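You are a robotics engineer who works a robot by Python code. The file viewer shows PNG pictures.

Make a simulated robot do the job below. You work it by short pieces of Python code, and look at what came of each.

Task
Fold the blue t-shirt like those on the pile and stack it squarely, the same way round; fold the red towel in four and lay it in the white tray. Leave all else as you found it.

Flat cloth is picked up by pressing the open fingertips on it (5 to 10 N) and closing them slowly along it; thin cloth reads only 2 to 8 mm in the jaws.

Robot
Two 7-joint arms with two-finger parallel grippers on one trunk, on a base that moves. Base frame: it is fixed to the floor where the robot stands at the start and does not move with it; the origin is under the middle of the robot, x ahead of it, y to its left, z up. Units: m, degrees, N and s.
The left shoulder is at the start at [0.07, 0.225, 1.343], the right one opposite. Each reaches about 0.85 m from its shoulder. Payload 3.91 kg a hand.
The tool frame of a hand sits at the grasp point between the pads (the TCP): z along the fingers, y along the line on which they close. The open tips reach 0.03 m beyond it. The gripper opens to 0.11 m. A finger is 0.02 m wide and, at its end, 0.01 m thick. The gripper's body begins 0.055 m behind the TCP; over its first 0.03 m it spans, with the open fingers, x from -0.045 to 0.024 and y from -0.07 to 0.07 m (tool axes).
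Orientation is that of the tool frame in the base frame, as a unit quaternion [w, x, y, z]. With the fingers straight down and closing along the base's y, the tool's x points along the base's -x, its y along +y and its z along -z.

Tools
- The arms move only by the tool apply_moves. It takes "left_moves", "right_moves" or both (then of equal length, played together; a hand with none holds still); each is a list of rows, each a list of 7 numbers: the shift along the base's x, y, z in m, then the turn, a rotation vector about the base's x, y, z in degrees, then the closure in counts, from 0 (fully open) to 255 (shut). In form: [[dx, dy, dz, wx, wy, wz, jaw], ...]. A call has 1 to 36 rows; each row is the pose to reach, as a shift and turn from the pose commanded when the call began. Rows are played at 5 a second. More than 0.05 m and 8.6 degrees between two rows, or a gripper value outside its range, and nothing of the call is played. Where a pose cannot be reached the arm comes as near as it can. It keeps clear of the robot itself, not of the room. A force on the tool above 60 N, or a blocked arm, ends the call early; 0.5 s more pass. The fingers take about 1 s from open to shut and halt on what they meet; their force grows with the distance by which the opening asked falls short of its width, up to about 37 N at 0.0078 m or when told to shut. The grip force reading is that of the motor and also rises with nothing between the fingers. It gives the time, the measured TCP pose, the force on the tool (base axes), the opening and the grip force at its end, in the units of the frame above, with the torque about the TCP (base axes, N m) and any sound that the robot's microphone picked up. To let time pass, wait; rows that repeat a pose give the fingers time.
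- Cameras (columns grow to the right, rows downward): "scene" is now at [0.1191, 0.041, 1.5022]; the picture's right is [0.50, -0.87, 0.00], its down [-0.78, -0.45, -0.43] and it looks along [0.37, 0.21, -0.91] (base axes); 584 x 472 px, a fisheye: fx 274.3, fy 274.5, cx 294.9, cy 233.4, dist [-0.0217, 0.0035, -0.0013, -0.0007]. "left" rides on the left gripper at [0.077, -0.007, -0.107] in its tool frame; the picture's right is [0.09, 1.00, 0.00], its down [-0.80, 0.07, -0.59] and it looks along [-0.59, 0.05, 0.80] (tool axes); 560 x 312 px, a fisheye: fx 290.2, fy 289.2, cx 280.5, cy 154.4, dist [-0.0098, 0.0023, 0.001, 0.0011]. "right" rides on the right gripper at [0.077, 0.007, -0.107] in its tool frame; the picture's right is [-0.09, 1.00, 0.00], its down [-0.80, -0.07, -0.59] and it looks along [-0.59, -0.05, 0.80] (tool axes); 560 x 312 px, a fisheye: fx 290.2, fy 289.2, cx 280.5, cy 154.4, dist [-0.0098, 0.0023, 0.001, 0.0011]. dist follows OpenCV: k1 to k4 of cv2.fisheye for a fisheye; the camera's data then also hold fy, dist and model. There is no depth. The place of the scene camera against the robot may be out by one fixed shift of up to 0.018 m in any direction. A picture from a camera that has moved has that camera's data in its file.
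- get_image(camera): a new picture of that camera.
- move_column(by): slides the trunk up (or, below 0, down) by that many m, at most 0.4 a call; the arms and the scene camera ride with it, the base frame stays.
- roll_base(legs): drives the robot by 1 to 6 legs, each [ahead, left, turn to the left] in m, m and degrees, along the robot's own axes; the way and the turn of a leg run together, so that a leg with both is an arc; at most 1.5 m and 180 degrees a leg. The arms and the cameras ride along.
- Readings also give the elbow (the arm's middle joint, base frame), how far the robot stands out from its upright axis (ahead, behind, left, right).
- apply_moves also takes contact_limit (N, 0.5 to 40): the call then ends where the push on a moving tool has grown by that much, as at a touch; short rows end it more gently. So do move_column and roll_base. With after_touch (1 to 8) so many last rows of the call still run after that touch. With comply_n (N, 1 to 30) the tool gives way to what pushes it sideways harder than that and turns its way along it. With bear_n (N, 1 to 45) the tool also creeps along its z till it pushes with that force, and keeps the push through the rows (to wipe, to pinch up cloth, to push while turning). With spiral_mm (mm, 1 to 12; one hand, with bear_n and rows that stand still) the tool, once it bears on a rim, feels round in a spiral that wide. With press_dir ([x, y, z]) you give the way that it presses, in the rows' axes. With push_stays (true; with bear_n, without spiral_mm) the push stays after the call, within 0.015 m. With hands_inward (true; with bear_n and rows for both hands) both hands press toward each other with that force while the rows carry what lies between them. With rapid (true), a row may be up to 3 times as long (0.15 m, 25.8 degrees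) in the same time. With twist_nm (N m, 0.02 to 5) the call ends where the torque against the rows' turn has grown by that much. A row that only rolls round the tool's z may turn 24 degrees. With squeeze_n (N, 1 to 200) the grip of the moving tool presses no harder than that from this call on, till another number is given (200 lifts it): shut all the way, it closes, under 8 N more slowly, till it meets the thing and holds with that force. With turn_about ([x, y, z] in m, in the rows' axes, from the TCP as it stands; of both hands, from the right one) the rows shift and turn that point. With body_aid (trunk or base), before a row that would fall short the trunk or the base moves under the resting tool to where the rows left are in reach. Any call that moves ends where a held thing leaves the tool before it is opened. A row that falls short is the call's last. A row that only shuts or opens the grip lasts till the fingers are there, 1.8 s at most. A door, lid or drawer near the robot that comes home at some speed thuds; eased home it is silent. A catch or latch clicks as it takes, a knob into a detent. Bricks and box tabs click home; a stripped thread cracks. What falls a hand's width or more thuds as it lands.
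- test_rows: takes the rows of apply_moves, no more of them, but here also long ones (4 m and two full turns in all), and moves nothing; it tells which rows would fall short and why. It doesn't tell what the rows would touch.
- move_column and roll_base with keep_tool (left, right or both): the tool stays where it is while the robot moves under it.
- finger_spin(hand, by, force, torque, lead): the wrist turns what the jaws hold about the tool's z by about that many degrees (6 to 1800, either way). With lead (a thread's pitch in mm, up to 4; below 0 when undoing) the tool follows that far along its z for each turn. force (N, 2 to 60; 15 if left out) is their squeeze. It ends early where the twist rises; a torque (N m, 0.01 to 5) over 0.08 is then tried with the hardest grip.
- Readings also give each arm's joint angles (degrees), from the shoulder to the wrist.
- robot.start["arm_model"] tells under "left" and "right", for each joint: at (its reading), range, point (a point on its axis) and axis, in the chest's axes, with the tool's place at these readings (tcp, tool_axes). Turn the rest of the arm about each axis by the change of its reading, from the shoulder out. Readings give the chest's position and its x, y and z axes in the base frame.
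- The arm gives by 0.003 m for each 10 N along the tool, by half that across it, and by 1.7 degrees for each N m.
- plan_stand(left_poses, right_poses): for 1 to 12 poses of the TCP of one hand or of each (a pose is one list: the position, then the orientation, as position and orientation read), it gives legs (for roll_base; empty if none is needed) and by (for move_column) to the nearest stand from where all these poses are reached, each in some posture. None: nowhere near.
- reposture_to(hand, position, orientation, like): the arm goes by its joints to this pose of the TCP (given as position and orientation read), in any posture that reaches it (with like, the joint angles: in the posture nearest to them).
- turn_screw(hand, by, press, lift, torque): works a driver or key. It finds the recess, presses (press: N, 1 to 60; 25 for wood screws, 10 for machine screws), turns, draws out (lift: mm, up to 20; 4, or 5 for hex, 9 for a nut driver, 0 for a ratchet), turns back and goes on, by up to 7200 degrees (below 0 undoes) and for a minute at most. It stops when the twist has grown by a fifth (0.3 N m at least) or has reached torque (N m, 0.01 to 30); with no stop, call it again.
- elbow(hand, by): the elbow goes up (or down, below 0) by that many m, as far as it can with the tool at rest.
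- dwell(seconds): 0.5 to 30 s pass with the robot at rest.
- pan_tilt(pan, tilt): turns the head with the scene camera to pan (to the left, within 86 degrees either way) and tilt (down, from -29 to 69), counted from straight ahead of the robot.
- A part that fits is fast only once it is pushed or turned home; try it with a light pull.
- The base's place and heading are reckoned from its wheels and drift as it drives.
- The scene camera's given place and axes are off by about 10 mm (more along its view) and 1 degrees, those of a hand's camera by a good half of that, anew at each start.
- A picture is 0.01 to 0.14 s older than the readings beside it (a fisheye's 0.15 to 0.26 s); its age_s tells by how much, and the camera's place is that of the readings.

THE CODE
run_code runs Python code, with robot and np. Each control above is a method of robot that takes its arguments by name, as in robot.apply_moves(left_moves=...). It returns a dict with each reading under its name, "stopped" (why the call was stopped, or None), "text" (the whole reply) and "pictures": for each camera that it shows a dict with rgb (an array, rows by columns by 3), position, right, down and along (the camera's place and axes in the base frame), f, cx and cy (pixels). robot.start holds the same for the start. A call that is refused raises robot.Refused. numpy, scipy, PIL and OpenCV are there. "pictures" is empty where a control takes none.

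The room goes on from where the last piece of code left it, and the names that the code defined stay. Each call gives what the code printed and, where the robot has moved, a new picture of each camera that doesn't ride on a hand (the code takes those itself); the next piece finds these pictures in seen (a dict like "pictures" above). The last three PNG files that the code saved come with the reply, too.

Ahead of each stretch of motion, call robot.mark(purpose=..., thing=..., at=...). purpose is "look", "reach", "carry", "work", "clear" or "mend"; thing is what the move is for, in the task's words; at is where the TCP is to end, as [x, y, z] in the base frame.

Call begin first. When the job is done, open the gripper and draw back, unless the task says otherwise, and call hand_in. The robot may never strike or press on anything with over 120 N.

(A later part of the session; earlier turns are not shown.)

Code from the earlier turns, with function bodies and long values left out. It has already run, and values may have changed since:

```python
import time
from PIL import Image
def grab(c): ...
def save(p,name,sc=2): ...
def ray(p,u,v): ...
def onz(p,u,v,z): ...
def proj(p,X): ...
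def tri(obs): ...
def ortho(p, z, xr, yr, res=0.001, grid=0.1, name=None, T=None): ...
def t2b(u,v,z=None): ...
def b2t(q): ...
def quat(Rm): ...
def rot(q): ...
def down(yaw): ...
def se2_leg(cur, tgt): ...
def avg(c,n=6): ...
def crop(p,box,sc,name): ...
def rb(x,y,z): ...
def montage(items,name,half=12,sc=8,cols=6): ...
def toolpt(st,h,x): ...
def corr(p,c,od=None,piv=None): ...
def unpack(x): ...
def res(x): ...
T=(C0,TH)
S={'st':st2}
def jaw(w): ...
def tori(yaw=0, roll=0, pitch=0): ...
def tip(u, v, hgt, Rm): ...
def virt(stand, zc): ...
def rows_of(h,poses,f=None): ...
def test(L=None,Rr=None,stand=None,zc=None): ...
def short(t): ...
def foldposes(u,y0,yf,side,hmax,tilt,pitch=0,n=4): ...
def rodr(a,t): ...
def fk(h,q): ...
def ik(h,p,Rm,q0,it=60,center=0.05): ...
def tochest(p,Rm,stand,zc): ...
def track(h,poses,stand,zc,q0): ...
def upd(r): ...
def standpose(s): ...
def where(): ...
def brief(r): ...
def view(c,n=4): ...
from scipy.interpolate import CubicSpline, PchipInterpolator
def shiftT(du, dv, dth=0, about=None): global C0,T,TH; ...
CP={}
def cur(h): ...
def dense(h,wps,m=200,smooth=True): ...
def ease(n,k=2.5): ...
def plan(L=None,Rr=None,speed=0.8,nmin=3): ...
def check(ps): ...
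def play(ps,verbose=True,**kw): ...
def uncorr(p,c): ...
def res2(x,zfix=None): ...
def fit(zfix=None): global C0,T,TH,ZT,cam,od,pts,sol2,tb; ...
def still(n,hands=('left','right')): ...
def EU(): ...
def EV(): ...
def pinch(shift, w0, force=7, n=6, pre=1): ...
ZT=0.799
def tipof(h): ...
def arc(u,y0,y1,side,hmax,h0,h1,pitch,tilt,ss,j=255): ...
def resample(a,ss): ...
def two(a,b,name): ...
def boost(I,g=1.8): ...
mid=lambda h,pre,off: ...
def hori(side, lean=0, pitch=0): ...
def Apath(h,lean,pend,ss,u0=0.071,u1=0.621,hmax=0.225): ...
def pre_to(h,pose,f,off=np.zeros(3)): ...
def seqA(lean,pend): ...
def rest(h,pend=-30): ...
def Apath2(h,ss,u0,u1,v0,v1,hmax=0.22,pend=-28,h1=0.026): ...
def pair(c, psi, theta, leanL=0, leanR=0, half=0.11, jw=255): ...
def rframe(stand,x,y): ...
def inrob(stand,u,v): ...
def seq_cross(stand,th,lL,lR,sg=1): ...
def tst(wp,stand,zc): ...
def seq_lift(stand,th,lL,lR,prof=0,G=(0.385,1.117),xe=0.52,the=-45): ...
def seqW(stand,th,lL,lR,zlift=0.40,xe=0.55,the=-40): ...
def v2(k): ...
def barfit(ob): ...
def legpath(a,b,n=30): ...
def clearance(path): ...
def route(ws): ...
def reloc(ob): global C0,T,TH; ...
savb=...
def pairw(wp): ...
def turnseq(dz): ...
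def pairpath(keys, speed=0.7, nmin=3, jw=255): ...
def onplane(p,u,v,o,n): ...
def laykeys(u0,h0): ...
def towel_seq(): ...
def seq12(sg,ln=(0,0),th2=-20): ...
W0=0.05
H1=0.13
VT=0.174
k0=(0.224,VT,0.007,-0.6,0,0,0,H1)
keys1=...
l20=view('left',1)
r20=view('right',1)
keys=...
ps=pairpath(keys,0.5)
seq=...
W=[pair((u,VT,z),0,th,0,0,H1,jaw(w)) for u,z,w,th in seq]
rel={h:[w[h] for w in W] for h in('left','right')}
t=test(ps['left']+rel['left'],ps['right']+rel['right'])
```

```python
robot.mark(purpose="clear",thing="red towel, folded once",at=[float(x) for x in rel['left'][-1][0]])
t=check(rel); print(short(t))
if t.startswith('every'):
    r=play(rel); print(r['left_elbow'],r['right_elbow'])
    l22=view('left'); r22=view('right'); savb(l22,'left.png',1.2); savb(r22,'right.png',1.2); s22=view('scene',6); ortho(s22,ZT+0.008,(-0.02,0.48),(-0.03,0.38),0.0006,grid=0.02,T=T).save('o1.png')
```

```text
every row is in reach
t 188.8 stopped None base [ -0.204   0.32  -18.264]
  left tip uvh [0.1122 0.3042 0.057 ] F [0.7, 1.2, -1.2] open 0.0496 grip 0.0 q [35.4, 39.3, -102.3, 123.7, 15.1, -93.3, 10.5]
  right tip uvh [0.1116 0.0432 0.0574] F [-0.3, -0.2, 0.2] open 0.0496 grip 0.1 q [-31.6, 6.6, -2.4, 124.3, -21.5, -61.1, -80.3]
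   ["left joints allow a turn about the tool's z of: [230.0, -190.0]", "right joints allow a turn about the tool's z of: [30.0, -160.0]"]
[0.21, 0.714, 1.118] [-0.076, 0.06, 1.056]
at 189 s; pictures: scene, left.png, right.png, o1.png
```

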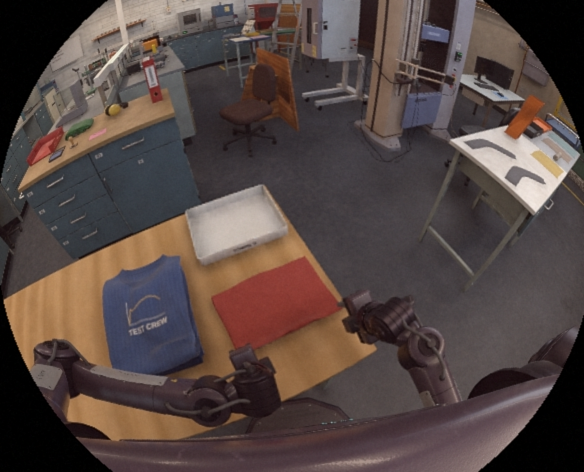

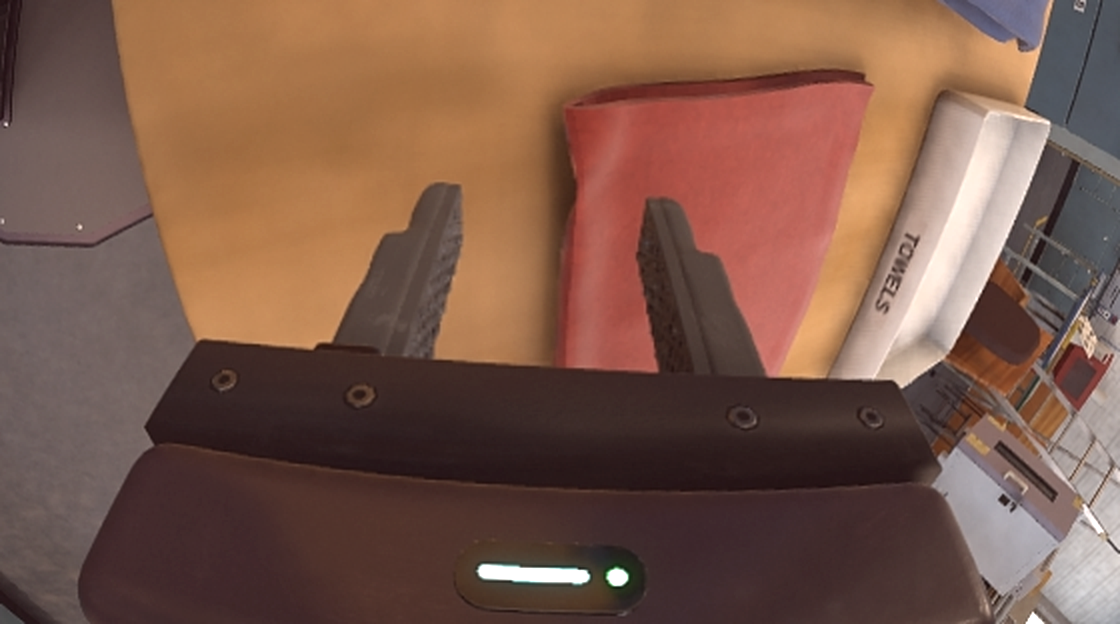

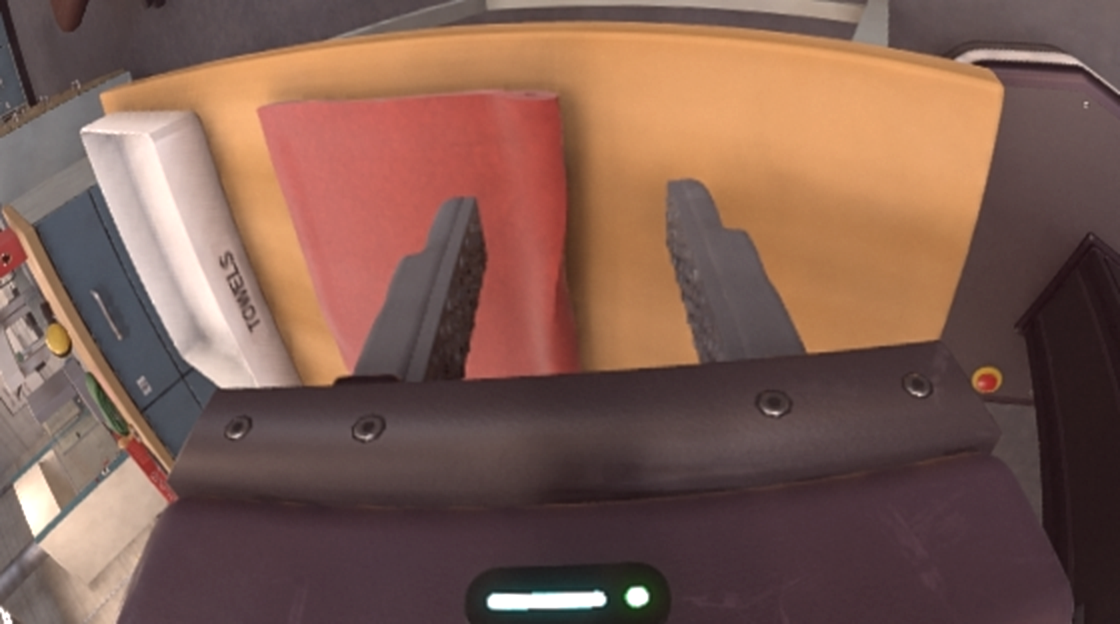

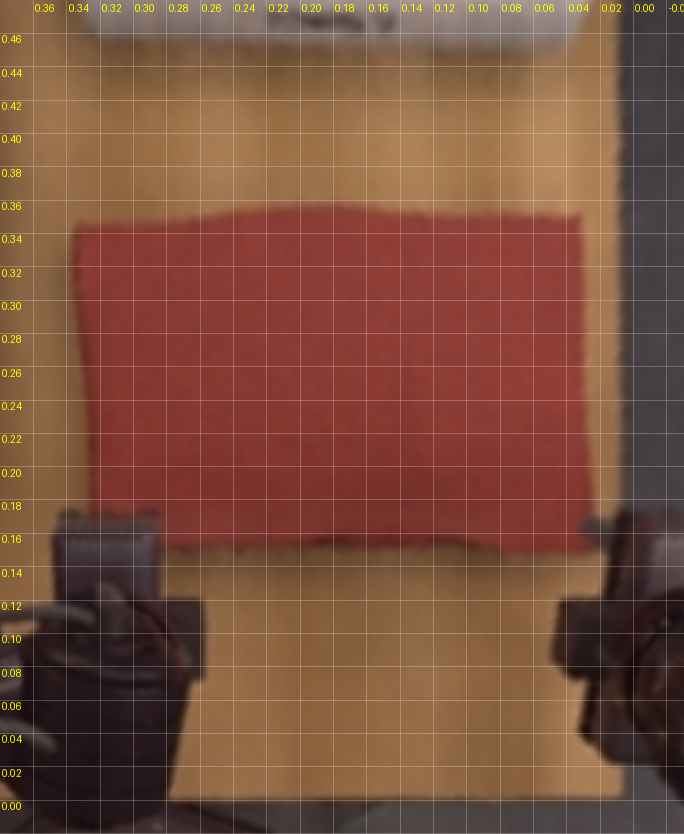

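```python
standN=tuple(where()); standY=(-0.11,0.375,-16); H2=0.08; TU=0.572; TV=0.176
def seq2(ln,th2,x2,standY,zlow=0.0):
    f=virt(standY,S['st']['chest position'][2]-zlow)
    K=[(0.17,0.174,0.075,-35,-15,ln[0]/2,ln[1]/2,0.11),(0.252,0.175,0.05,-88,0,*ln,H2),(0.252,0.175,0.008,-88,0,*ln,H2),(0.255,0.175,0.10,-88,0,*ln,H2),(0.28,0.17,0.17,-70,th2*0.2,ln[0]*.8,ln[1]*.8,H2),
       ((0.28+x2)/2,0.17,0.2,-35,th2*0.6,ln[0]*.4,ln[1]*.4,H2),(x2,0.14,0.2,-3,th2,0,0,H2)]
    W=[pair(k[:3],*k[3:]) for k in K]
    K2=[(0.66,TV,0.2,-1.5,-45,0,0,H2),(0.66,TV,0.14,-1.5,-45,0,0,H2),(0.59,TV,0.085,-1.5,-40,0,0,H2),(0.51,TV,0.022,-1.5,-35,0,0,H2),(0.49,TV,0.12,-1.5,-25,0,0,H2)]
    for k in K2:
        w=pair(k[:3],*k[3:]); W.append({h:(*f(*w[h][:2]),255) for h in w})
    return W
t0=time.time()
for ln in ((0,0),(0,12),(-8,12)):
  for th2,x2 in ((-20,0.42),(-30,0.48)):
    W=seq2(ln,th2,x2,standY); print(ln,th2,x2,short(test([w['left'] for w in W],[w['right'] for w in W]))[:330])
print(time.time()-t0)
```

```text
(0, 0) -20 0.42 left hand would fall short: row 4 (row 4: the arm would meet the robot's body; short by 0.023 m and 0.0 deg
(0, 0) -30 0.48 left hand would fall short: row 4 (row 4: the arm would meet the robot's body; short by 0.023 m and 0.0 deg
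(0, 12) -20 0.42 left hand would fall short: row 4 (row 4: the arm would meet the robot's body; short by 0.023 m and 0.0 deg
(0, 12) -30 0.48 left hand would fall short: row 4 (row 4: the arm would meet the robot's body; short by 0.023 m and 0.0 deg
(-8, 12) -20 0.42 every row is in reach
(-8, 12) -30 0.48 every row is in reach
14.280489206314087
at 189 s; pictures: scene
```

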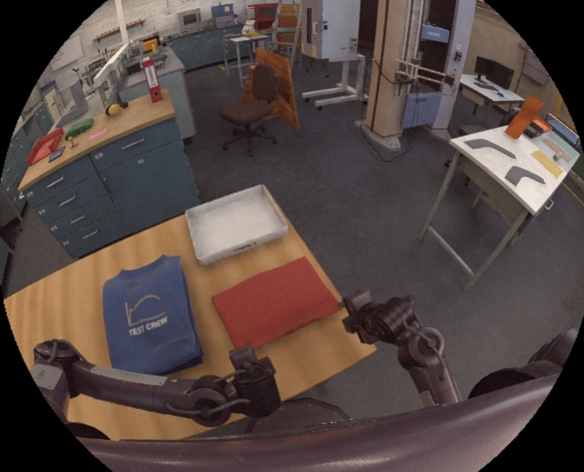

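```python
LN=(-8,12); W0=0.055
keys=[(0.112,VT,0.057,0,-30,0,0,H1),(0.17,0.174,0.07,-35,-15,LN[0]/2,LN[1]/2,0.11),(0.225,0.175,0.06,-72,-4,LN[0]*.9,LN[1]*.9,0.088),(0.25,0.175,0.04,-88,0,*LN,H2)]
ps=pairpath(keys,0.9,jw=jaw(W0)); W=seq2(LN,-20,0.42,standY)[2:]
t=test(ps['left']+[w['left'] for w in W],ps['right']+[w['right'] for w in W]); print(len(ps['left']),short(t))
if t.startswith('every'):
    robot.mark(purpose="reach",thing="red towel, its cross middle line",at=[float(x) for x in W[0]['left'][0]])
    r=play(ps)
    l23=view('left'); r23=view('right'); savb(l23,'left.png',1.2); savb(r23,'right.png',1.2)
    a=ortho(l23,ZT+0.009,(0.24,0.40),(-0.02,0.38),0.0004,grid=0.02,T=T); b=ortho(r23,ZT+0.009,(0.10,0.26),(-0.02,0.38),0.0004,grid=0.02,T=T)
    M=Image.new('RGB',(a.width,a.height+b.height)); M.paste(a,(0,0)); M.paste(b,(0,a.height)); boost(M,1.2).save('o1.png')
```

```text
15 right hand would fall short: row 18, 19, 20, 21, 22, 23 (row 18: the arm would meet the robot's body; short by 0.064 m and 14.0 deg
at 189 s; pictures: scene
```

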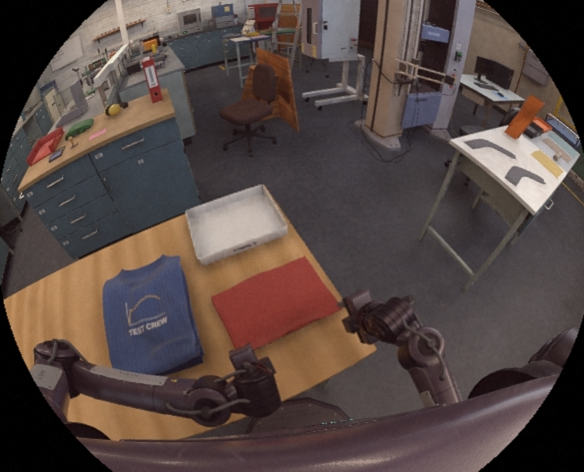

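```python
def liftkeys(var):
    k=[(0.25,0.175,0.008,-88,0,*LN,H2)]
    if var==0: k+=[(0.255,0.168,0.07,-88,0,*LN,H2),(0.275,0.14,0.145,-80,-2,*LN,H2),(0.34,0.11,0.19,-45,-12,-4,10,H2),(0.42,0.10,0.2,-3,-25,0,6,H2)]
    if var==1: k+=[(0.255,0.168,0.07,-88,0,*LN,H2),(0.275,0.14,0.145,-80,-2,-8,18,H2),(0.35,0.10,0.19,-45,-14,0,18,H2),(0.44,0.09,0.2,-3,-30,4,10,H2)]
    if var==2: k+=[(0.26,0.172,0.07,-88,0,*LN,H2),(0.30,0.16,0.145,-78,0,-8,18,H2),(0.38,0.13,0.19,-45,-10,0,18,H2),(0.46,0.11,0.2,-3,-30,4,10,H2)]
    return k
def traykeys(lean): return [(0.66,TV,0.2,-1.5,-45,*lean,H2),(0.66,TV,0.14,-1.5,-45,*lean,H2),(0.59,TV,0.085,-1.5,-40,*lean,H2),(0.51,TV,0.022,-1.5,-35,*lean,H2),(0.49,TV,0.12,-1.5,-25,*lean,H2)]
f=virt(standY,S['st']['chest position'][2])
for var in (0,1,2):
    K=np.array(liftkeys(var)); Kd=PchipInterpolator(np.arange(len(K)),K)(np.linspace(0,len(K)-1,15))
    W=[pair(k[:3],*k[3:]) for k in Kd]
    for k in traykeys(tuple(K[-1][5:7]*0.5)):
        w=pair(k[:3],*k[3:]); W.append({h:(*f(*w[h][:2]),255) for h in w})
    print(var,short(test(ps['left']+[w['left'] for w in W],ps['right']+[w['right'] for w in W]))[:400])
```

```text
0 right hand would fall short: row 22, 23, 24, 25, 26, 27, 28, 29, 30, 31 (row 22: the arm would meet the robot's body; short by 0.018 m and 2.0 deg
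1 right hand would fall short: row 23, 24, 25, 26, 27, 28, 29, 30, 31 (row 23: the arm would meet the robot's body; short by 0.016 m and 2.0 deg
2 right hand would fall short: row 23, 24, 25, 26, 27, 28, 29, 30, 31 (row 23: the arm would meet the robot's body; short by 0.018 m and 3.0 deg
at 189 s; pictures: scene
```

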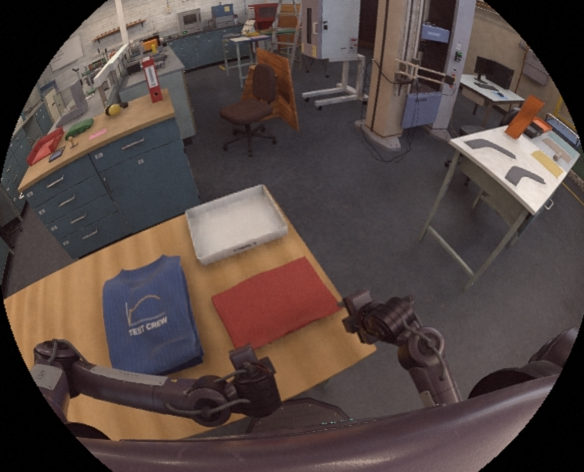

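```python
t=check(ps); print(short(t))
if t.startswith('every'):
    robot.mark(purpose="reach",thing="red towel, its cross middle line",at=[float(x) for x in pair((0.25,0.175,0.008),-88,0,*LN,H2)['left'][0]])
    r=play(ps); print(r['left_elbow'],r['right_elbow'])
    l23=view('left'); r23=view('right'); savb(l23,'left.png',1.2); savb(r23,'right.png',1.2)
    a=ortho(l23,ZT+0.009,(0.24,0.40),(-0.02,0.38),0.0004,grid=0.02,T=T); b=ortho(r23,ZT+0.009,(0.10,0.26),(-0.02,0.38),0.0004,grid=0.02,T=T)
    M=Image.new('RGB',(a.width,a.height+b.height)); M.paste(a,(0,0)); M.paste(b,(0,a.height)); boost(M,1.2).save('o1.png')
def testlift(var):
    f=virt(standY,S['st']['chest position'][2])
    K=np.array(liftkeys(var)); Kd=PchipInterpolator(np.arange(len(K)),K)(np.linspace(0,len(K)-1,20))
    W=[pair(k[:3],*k[3:]) for k in Kd]
    for k in traykeys(tuple(K[-1][5:7]*0.5)):
        w=pair(k[:3],*k[3:]); W.append({h:(*f(*w[h][:2]),255) for h in w})
    return short(test([w['left'] for w in W],[w['right'] for w in W]))[:400]
for var in (0,2): print(var,testlift(var))
```

```text
every row is in reach
t 192.3 stopped None base [ -0.204   0.32  -18.264]
  left tip uvh [0.3297 0.1781 0.0367] F [0.8, 0.5, 0.2] open 0.0546 grip 0.0 q [24.4, -3.9, -24.9, 70.1, -24.0, -88.1, -110.9]
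  right tip uvh [0.169  0.172  0.0379] F [-0.4, -0.5, 1.1] open 0.0546 grip 0.1 q [-2.3, 6.0, -42.1, 104.2, 33.4, -87.1, -11.6]
   ["left joints allow a turn about the tool's z of: [180.0, -110.0]", "right joints allow a turn about the tool's z of: [230.0, -260.0]"]
[0.209, 0.51, 1.055] [0.066, 0.074, 1.02]
0 right hand would fall short: row 9, 10, 11, 12, 13, 14, 15, 16, 17, 18, 19, 20, 21 (row 9: the arm would meet the robot's body; short by 0.02 m and 2.0 deg
2 right hand would fall short: row 10, 11, 12, 13, 14, 15, 16, 17, 18, 19, 20, 21 (row 10: the arm would meet the robot's body; short by 0.01 m and 2.0 deg
at 192 s; pictures: scene, left.png, right.png, o1.png
```

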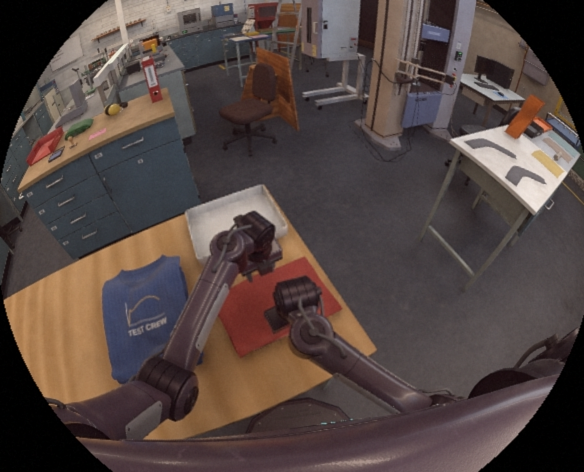

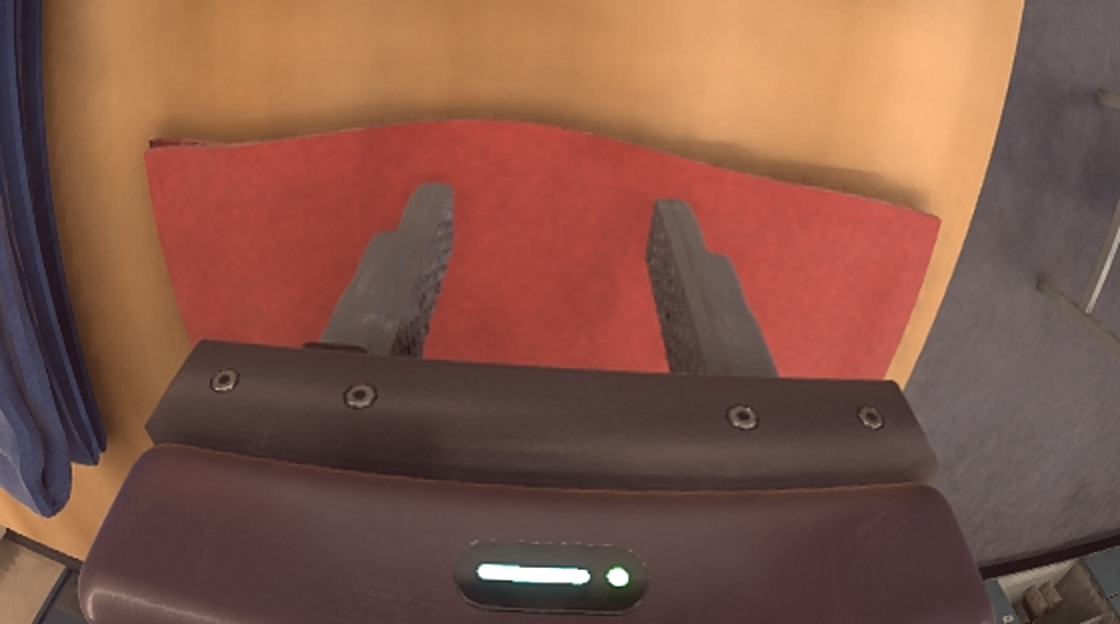

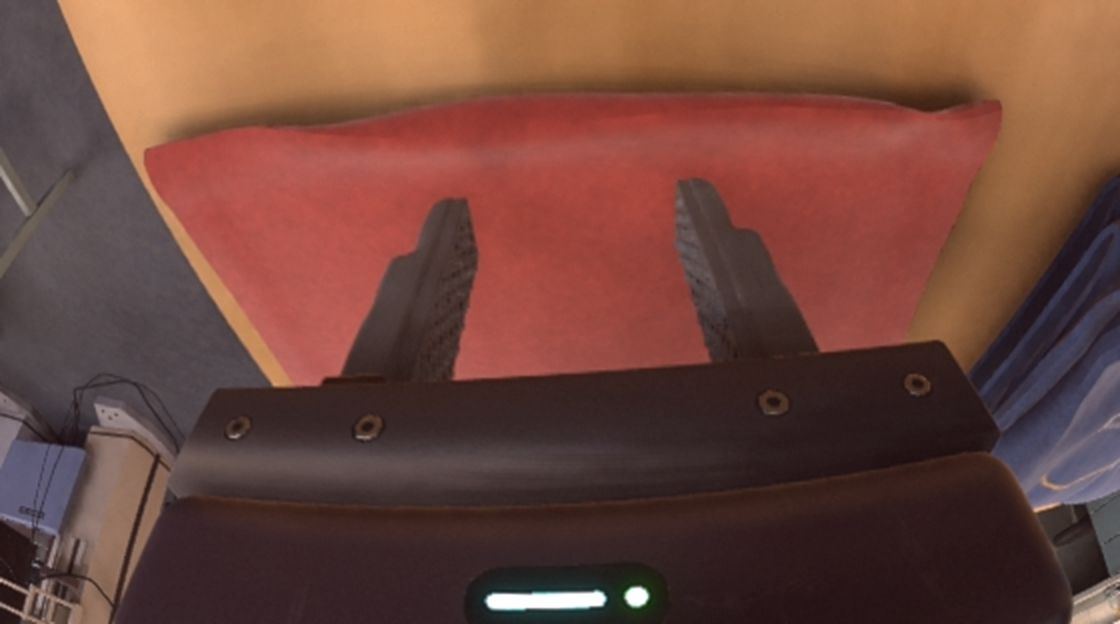

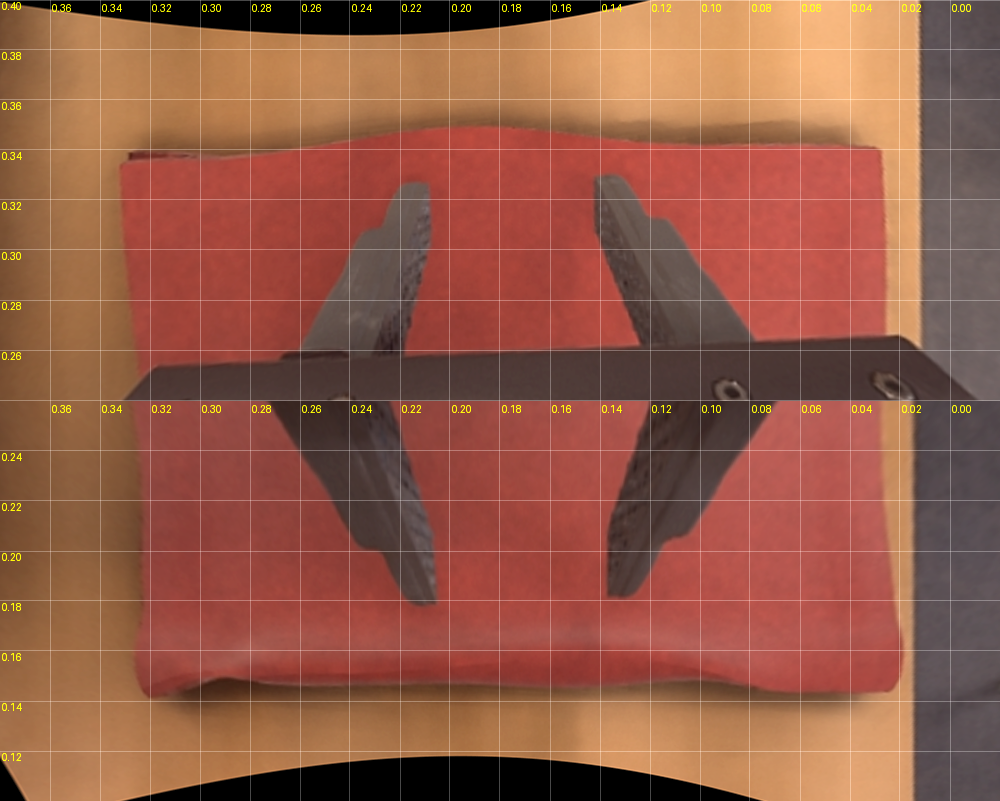

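```python
r=upd(robot.elbow(hand='right',by=0.12)); CP.pop('right',None); brief(r); print(r['right_elbow'])
def liftkeys(var):
    k=[(0.251,0.176,0.009,-88,0,*LN,H2)]
    if var==0: k+=[(0.255,0.172,0.07,-88,0,*LN,H2),(0.275,0.16,0.145,-80,-2,*LN,H2),(0.34,0.14,0.19,-45,-12,-4,8,H2),(0.42,0.13,0.2,-3,-28,0,4,H2)]
    if var==1: k+=[(0.255,0.168,0.07,-88,0,*LN,H2),(0.275,0.14,0.145,-80,-2,-8,15,H2),(0.35,0.11,0.19,-45,-14,0,12,H2),(0.44,0.10,0.2,-3,-30,4,6,H2)]
    return k
for var in (0,1): print(var,testlift(var))
```

```text
t 195.4 stopped None base [ -0.204   0.32  -18.264]
  left tip uvh [0.3297 0.1781 0.0369] F [0.7, 0.5, 0.3] open 0.0546 grip 0.0 q [24.4, -3.9, -25.0, 70.0, -23.9, -88.0, -110.9]
  right tip uvh [0.1689 0.1718 0.038 ] F [-0.3, -0.3, 0.8] open 0.0546 grip 0.0 q [-3.4, 6.6, -39.3, 105.2, 19.6, -86.9, -0.5]
   ['right hand out of reach, approached as far as the arm can: row 1']
[0.061, 0.069, 1.021]
0 right hand would fall short: row 9, 10, 11, 12, 13, 14, 15, 16, 17, 18, 19, 20, 21, 22 (row 9: the arm would meet the robot's body; short by 0.008 m and 1.0 deg
1 right hand would fall short: row 10, 11, 12, 13, 14, 15, 16, 17, 18, 19, 20, 21 (row 10: the arm would meet the robot's body; short by 0.019 m and 3.0 deg
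at 195 s; pictures: scene
```

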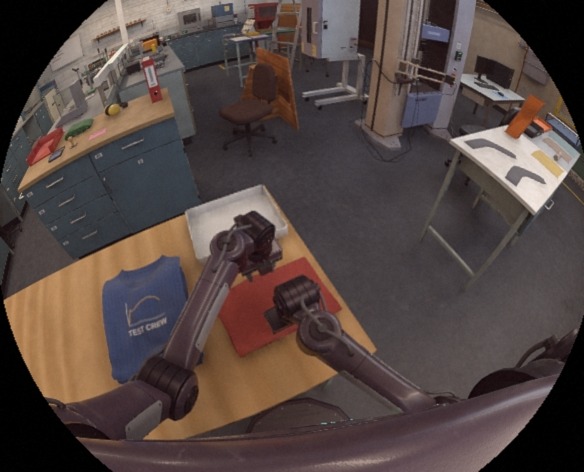

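```python
zc0=S['st']['chest position'][2]
def tvar(K,lift,drop,lean=(0,0),n=16,stY=standY):
    # lift: trunk rise before the turn; drop: trunk descent over the tray
    K=np.array(K,float); Kd=PchipInterpolator(np.arange(len(K)),K)(np.linspace(0,len(K)-1,n))
    W=[pair((0.251,0.176,0.009),-88,0,*LN,H2)]+[pair((k[0],k[1],k[2]-lift),*k[3:]) for k in Kd]
    for i,k in enumerate(traykeys(lean)):
        f=virt(stY,zc0+lift-(drop if i>0 else 0)); w=pair(k[:3],*k[3:]); W.append({h:(*f(*w[h][:2]),255) for h in w})
    return short(test([w['left'] for w in W],[w['right'] for w in W]))[:330]
KA=[(0.253,0.174,0.17,-88,0,*LN,H2),(0.29,0.165,0.19,-65,-6,-6,10,H2),(0.36,0.15,0.195,-30,-18,-2,4,H2),(0.43,0.14,0.195,-3,-30,0,0,H2)]
print('A',tvar(KA,0.12,0.06))
print('A2',tvar(KA,0.12,0.0))
KB=[(0.255,0.174,0.07,-88,0,*LN,H2),(0.29,0.165,0.145,-84,0,-15,25,H2),(0.37,0.15,0.19,-55,-15,-8,25,H2),(0.45,0.13,0.2,-25,-35,0,12,H2),(0.48,0.12,0.2,-3,-42,0,0,H2)]
print('B',tvar(KB,0,0))
KC=[(0.26,0.174,0.07,-88,0,*LN,H2),(0.32,0.16,0.145,-84,0,-15,20,H2),(0.42,0.13,0.19,-60,-5,-15,20,H2),(0.48,0.11,0.2,-30,-22,-6,10,H2),(0.50,0.10,0.2,-3,-38,0,0,H2)]
print('C',tvar(KC,0,0))
```

```text
A right hand would fall short: row 18, 19 (row 18: the arm is stretched; short by 0.017 m and 2.0 deg
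A2 left hand would fall short: row 19, 20 (row 19: the arm is stretched; short by 0.028 m and 0.0 deg | right hand would fall short: row 18, 19, 20, 21 (row 18: the arm is stretched; short by 0.017 m and 2.0 deg
B every row is in reach
C right hand would fall short: row 7, 8, 9, 10, 11, 12, 13 (row 7: the arm would meet the robot's body; short by 0.03 m and 4.0 deg
at 195 s; pictures: scene
```

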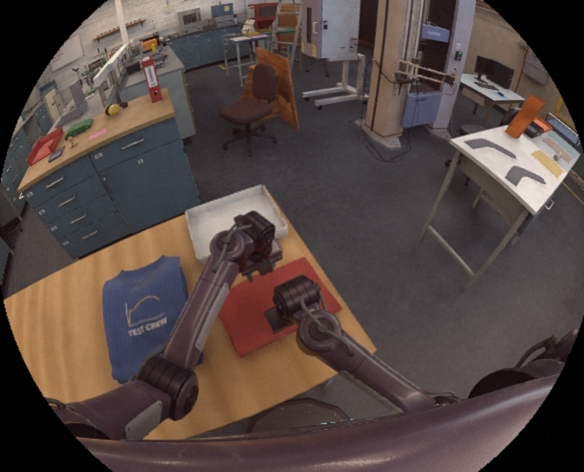

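```python
import inspect
print(KB, LN,H2,W0)
print(tipof('left'),tipof('right'))
```

```text
[(0.255, 0.174, 0.07, -88, 0, -8, 12, 0.08), (0.29, 0.165, 0.145, -84, 0, -15, 25, 0.08), (0.37, 0.15, 0.19, -55, -15, -8, 25, 0.08), (0.45, 0.13, 0.2, -25, -35, 0, 12, 0.08), (0.48, 0.12, 0.2, -3, -42, 0, 0, 0.08)] (-8, 12) 0.08 0.055
[0.32995127 0.17779196 0.04      ] [0.16891948 0.17179121 0.03801925]
at 195 s; pictures: none, as the robot has not moved
```

```python
ps_=view('scene',3); pl=view('left',3); pr=view('right',3)
Image.fromarray(ps_['rgb']).resize((1168,944),Image.LANCZOS).save('s.png')
Image.fromarray(np.vstack([pl['rgb'],pr['rgb']])).resize((1120,1248),Image.LANCZOS).save('h.png')
ortho(ps_,ZT+0.009,(-0.02,0.74),(-0.05,0.72),0.001,grid=0.1,T=T,name='o.png')
print(S['st']['text'])
```

```text
time_s: 195.4
left_position: [0.5446, 0.3419, 0.8656]
left_orientation: [-0.015, 0.983, 0.17, 0.068]
left_force: [0.7, 0.5, 0.3]
left_torque: [0.0, 0.19, 0.17]
left_opening: 0.0546
left_gripper_force: 0.0
left_joint angles: [24.4, -3.9, -25.0, 70.0, -23.9, -88.0, -110.9]
left_elbow: [0.209, 0.511, 1.056]
right_position: [0.3916, 0.2863, 0.8664]
right_orientation: [0.1, -0.172, 0.98, 0.018]
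right_force: [-0.3, -0.3, 0.8]
right_torque: [0.07, -0.16, 0.17]
right_opening: 0.0546
right_gripper_force: 0.0
right_joint angles: [-3.4, 6.6, -39.3, 105.2, 19.6, -86.9, -0.5]
right_elbow: [0.061, 0.069, 1.021]
right hand out of reach, approached as far as the arm can: row 1
trunk travel left (down, up): [-0.816, 0.124]
robot x, y, heading: [-0.0028, 0.3157, -0.5]
stands out: [0.63, 0.26, 0.28, 0.31]
chest position: [0.0008, 0.3171, 1.3205]
chest axes: [[0.9999, -0.0145, -0.0032], [0.0145, 0.9999, 0.0001], [0.0032, -0.0002, 1.0]]
head pan, tilt: [-8.1, 49.9]
at 195 s; pictures: s.png, h.png, o.png
```

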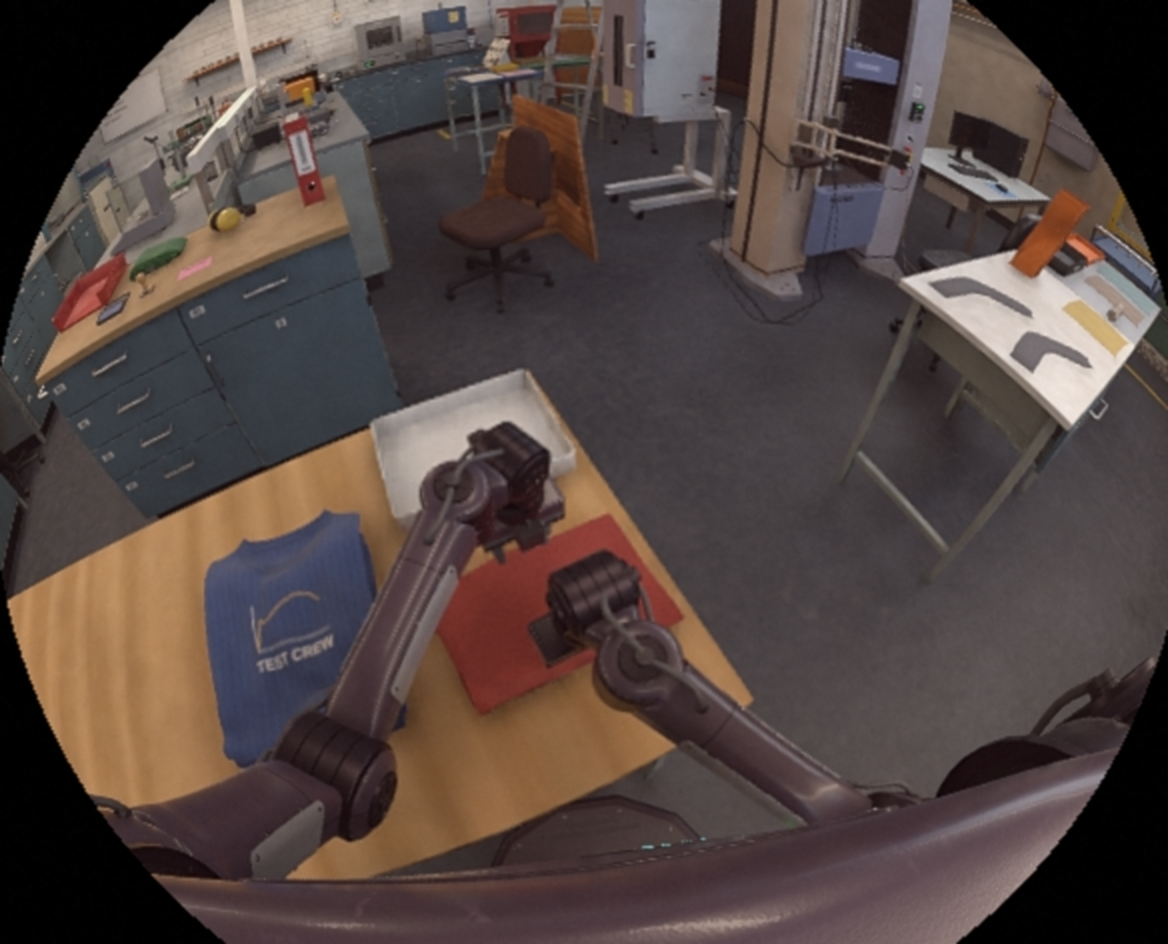

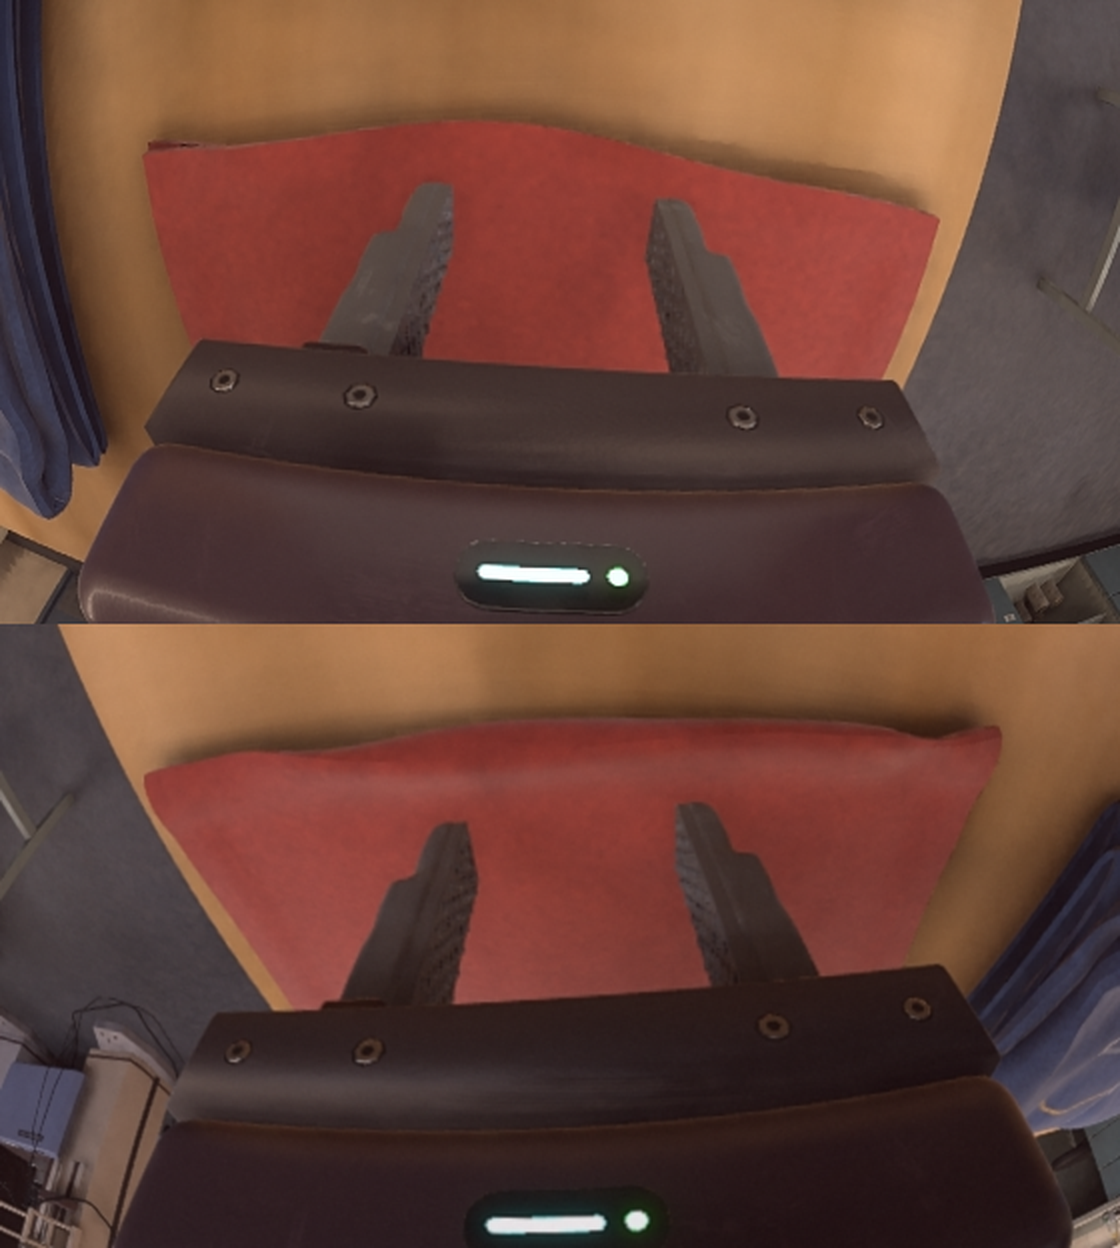

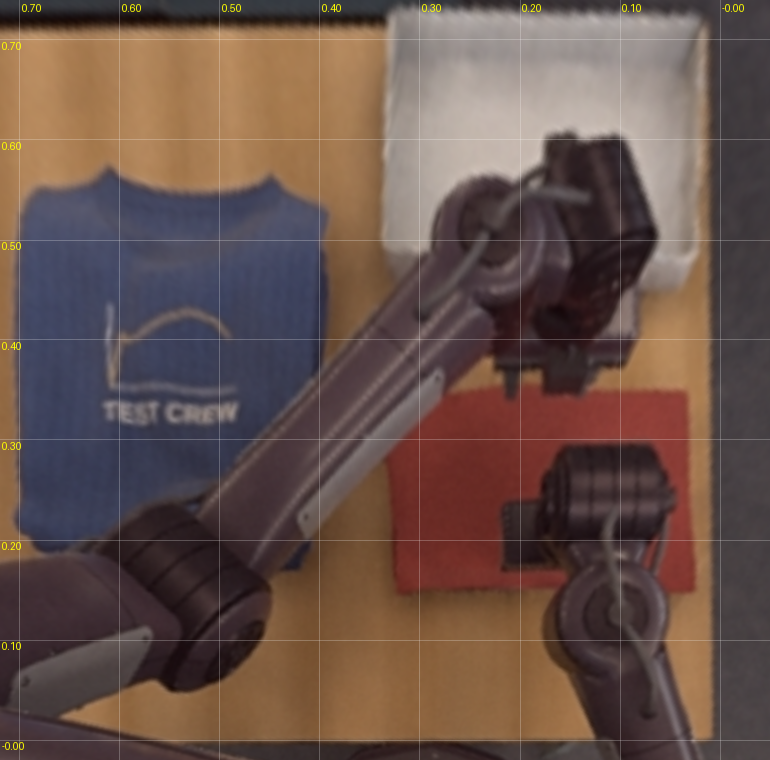

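```python
g=pair((0.251,0.176,0.014),-88,0,*LN,H2,jaw(W0))
ps=plan(L=[g['left']],Rr=[g['right']],speed=0.4)
print(len(ps['left']),check(ps))
for h in g: print(h,np.round(g[h][0],4),np.round(cur(h)[0],4))
```

```text
3 every row is in reach
left [0.5455 0.3431 0.8427] [0.5449 0.3418 0.8687]
right [0.393  0.2883 0.8423] [0.3916 0.2863 0.8664]
at 195 s; pictures: scene
```

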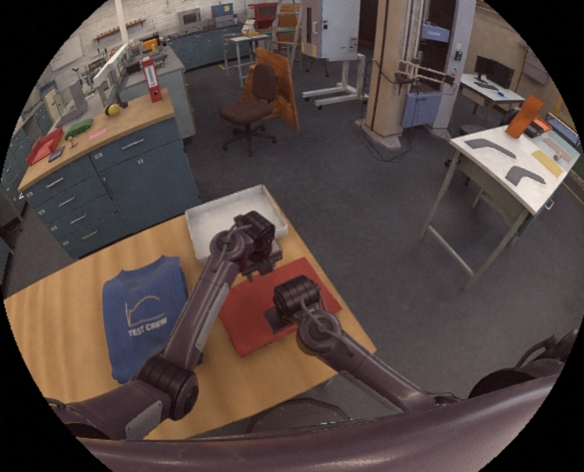

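```python
robot.mark(purpose='reach',thing='red towel',at=[float(x) for x in g['left'][0]])
r=play(ps)
r=play(still(4),bear_n=7,press_dir=[0,0,-1])
print(tipof('left'),tipof('right'))
pl=view('left',2); pr=view('right',2)
Image.fromarray(np.vstack([pl['rgb'],pr['rgb']])).resize((1120,1248),Image.LANCZOS).save('h.png')
```

```text
t 196.5 stopped None base [ -0.204   0.32  -18.264]
  left tip uvh [0.3309 0.1788 0.0114] F [0.7, -1.2, 3.0] open 0.0546 grip 0.0 q [25.2, -3.0, -27.0, 65.6, -23.1, -83.5, -110.2]
  right tip uvh [0.1716 0.1735 0.0138] F [-0.2, 0.1, 1.7] open 0.0546 grip 0.0 q [-4.1, 5.5, -38.6, 101.1, 19.0, -82.5, -0.8]
   ["left joints allow a turn about the tool's z of: [180.0, -90.0]", "right joints allow a turn about the tool's z of: [90.0, -340.0]"]
t 197.6 stopped None base [ -0.204   0.32  -18.264]
  left tip uvh [0.3311 0.1786 0.0089] F [0.2, 0.4, 5.6] open 0.0546 grip 0.2 q [25.4, -2.9, -27.3, 64.9, -23.0, -82.9, -110.2]
  right tip uvh [0.1714 0.1736 0.0103] F [0.1, 0.5, 3.9] open 0.0546 grip 0.1 q [-4.3, 5.3, -38.4, 100.6, 18.9, -81.9, -0.9]
   ["left joints allow a turn about the tool's z of: [180.0, -80.0]", "right joints allow a turn about the tool's z of: [90.0, -340.0]"]
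[0.33106535 0.17864517 0.00889911] [0.1714355  0.1735934  0.01026688]
at 198 s; pictures: scene, h.png
```

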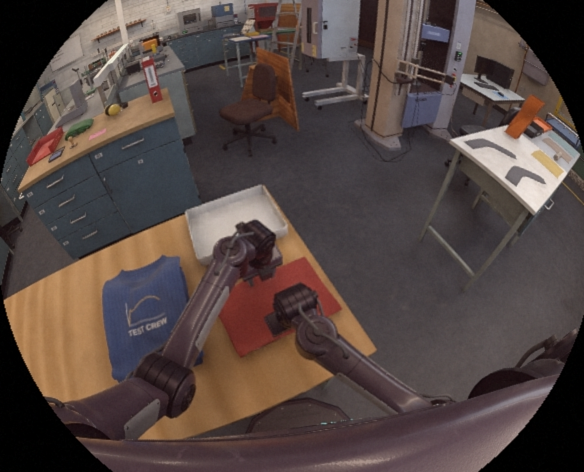

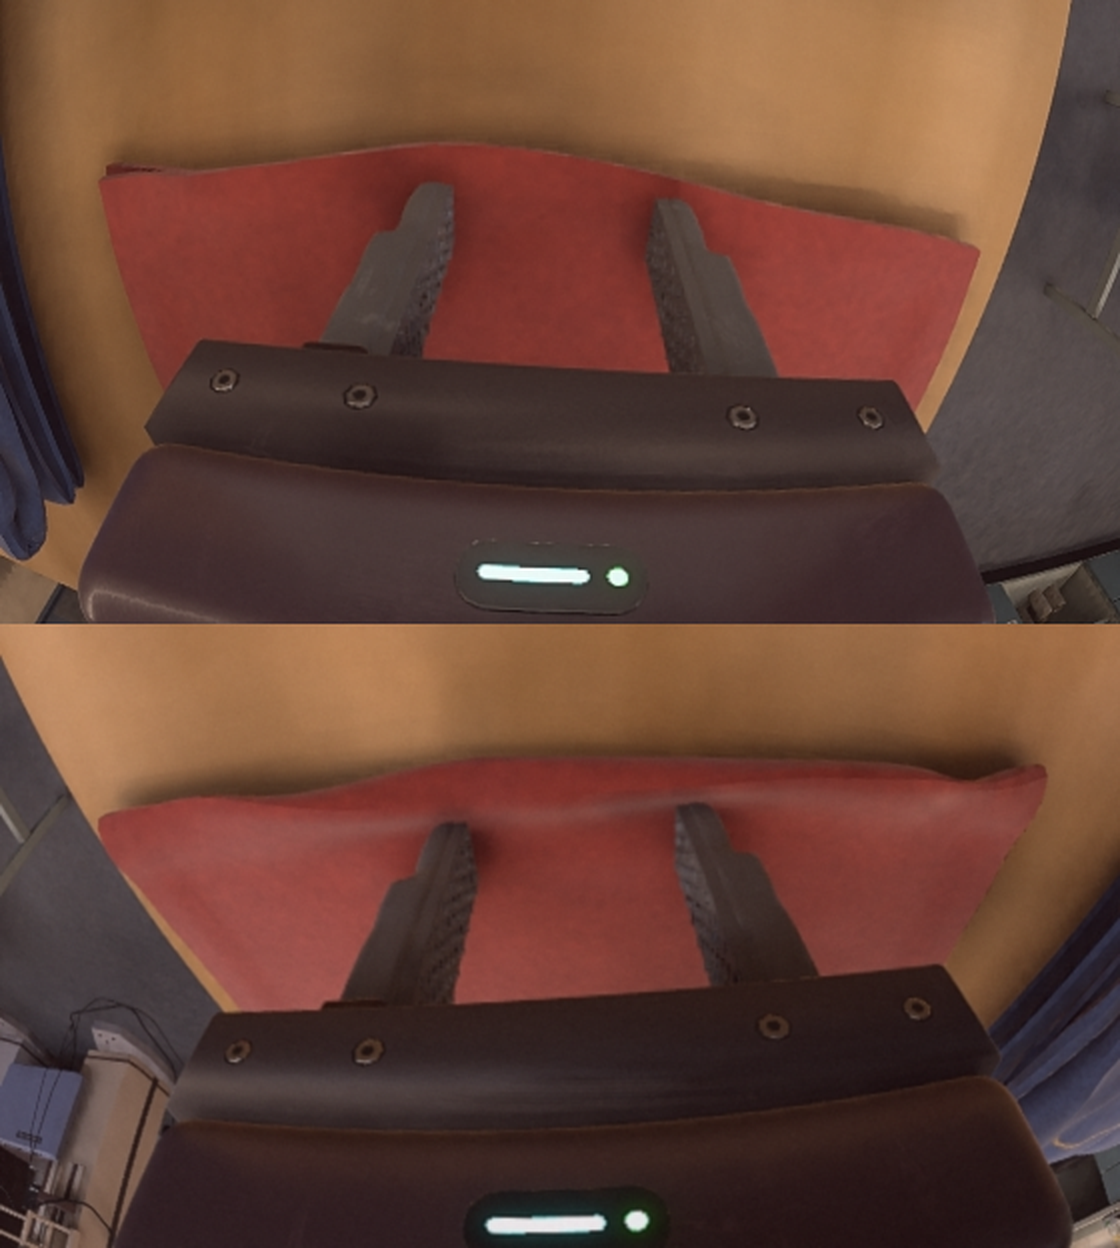

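```python
robot.mark(purpose='work',thing='red towel',at=[float(x) for x in cur('left')[0]])
r=pinch({'left':np.zeros(3),'right':np.zeros(3)},0.055,force=8,pre=2)
print(tipof('left'),tipof('right'))
pl=view('left',2); pr=view('right',2); ps_=view('scene',3)
Image.fromarray(np.vstack([pl['rgb'],pr['rgb']])).resize((1120,1248),Image.LANCZOS).save('h.png')
ortho(ps_,ZT+0.009,(0.05,0.45),(-0.05,0.42),0.0005,grid=0.05,T=T,name='o.png')
```

```text
t 200.9 stopped None base [ -0.204   0.32  -18.264]
  left tip uvh [0.3306 0.1774 0.0086] F [0.1, 0.2, 8.1] open 0.0095 grip 36.6 q [25.5, -2.8, -27.6, 64.8, -23.2, -82.4, -110.1]
  right tip uvh [0.1723 0.1736 0.0112] F [2.0, 1.0, 7.9] open 0.0085 grip 34.7 q [-4.3, 5.1, -38.2, 100.6, 18.9, -81.6, -0.8]
   ["left joints allow a turn about the tool's z of: [180.0, -80.0]", "right joints allow a turn about the tool's z of: [90.0, -340.0]"]
[0.33057675 0.17743328 0.00862144] [0.17234193 0.17358456 0.01120586]
at 201 s; pictures: scene, h.png, o.png
```

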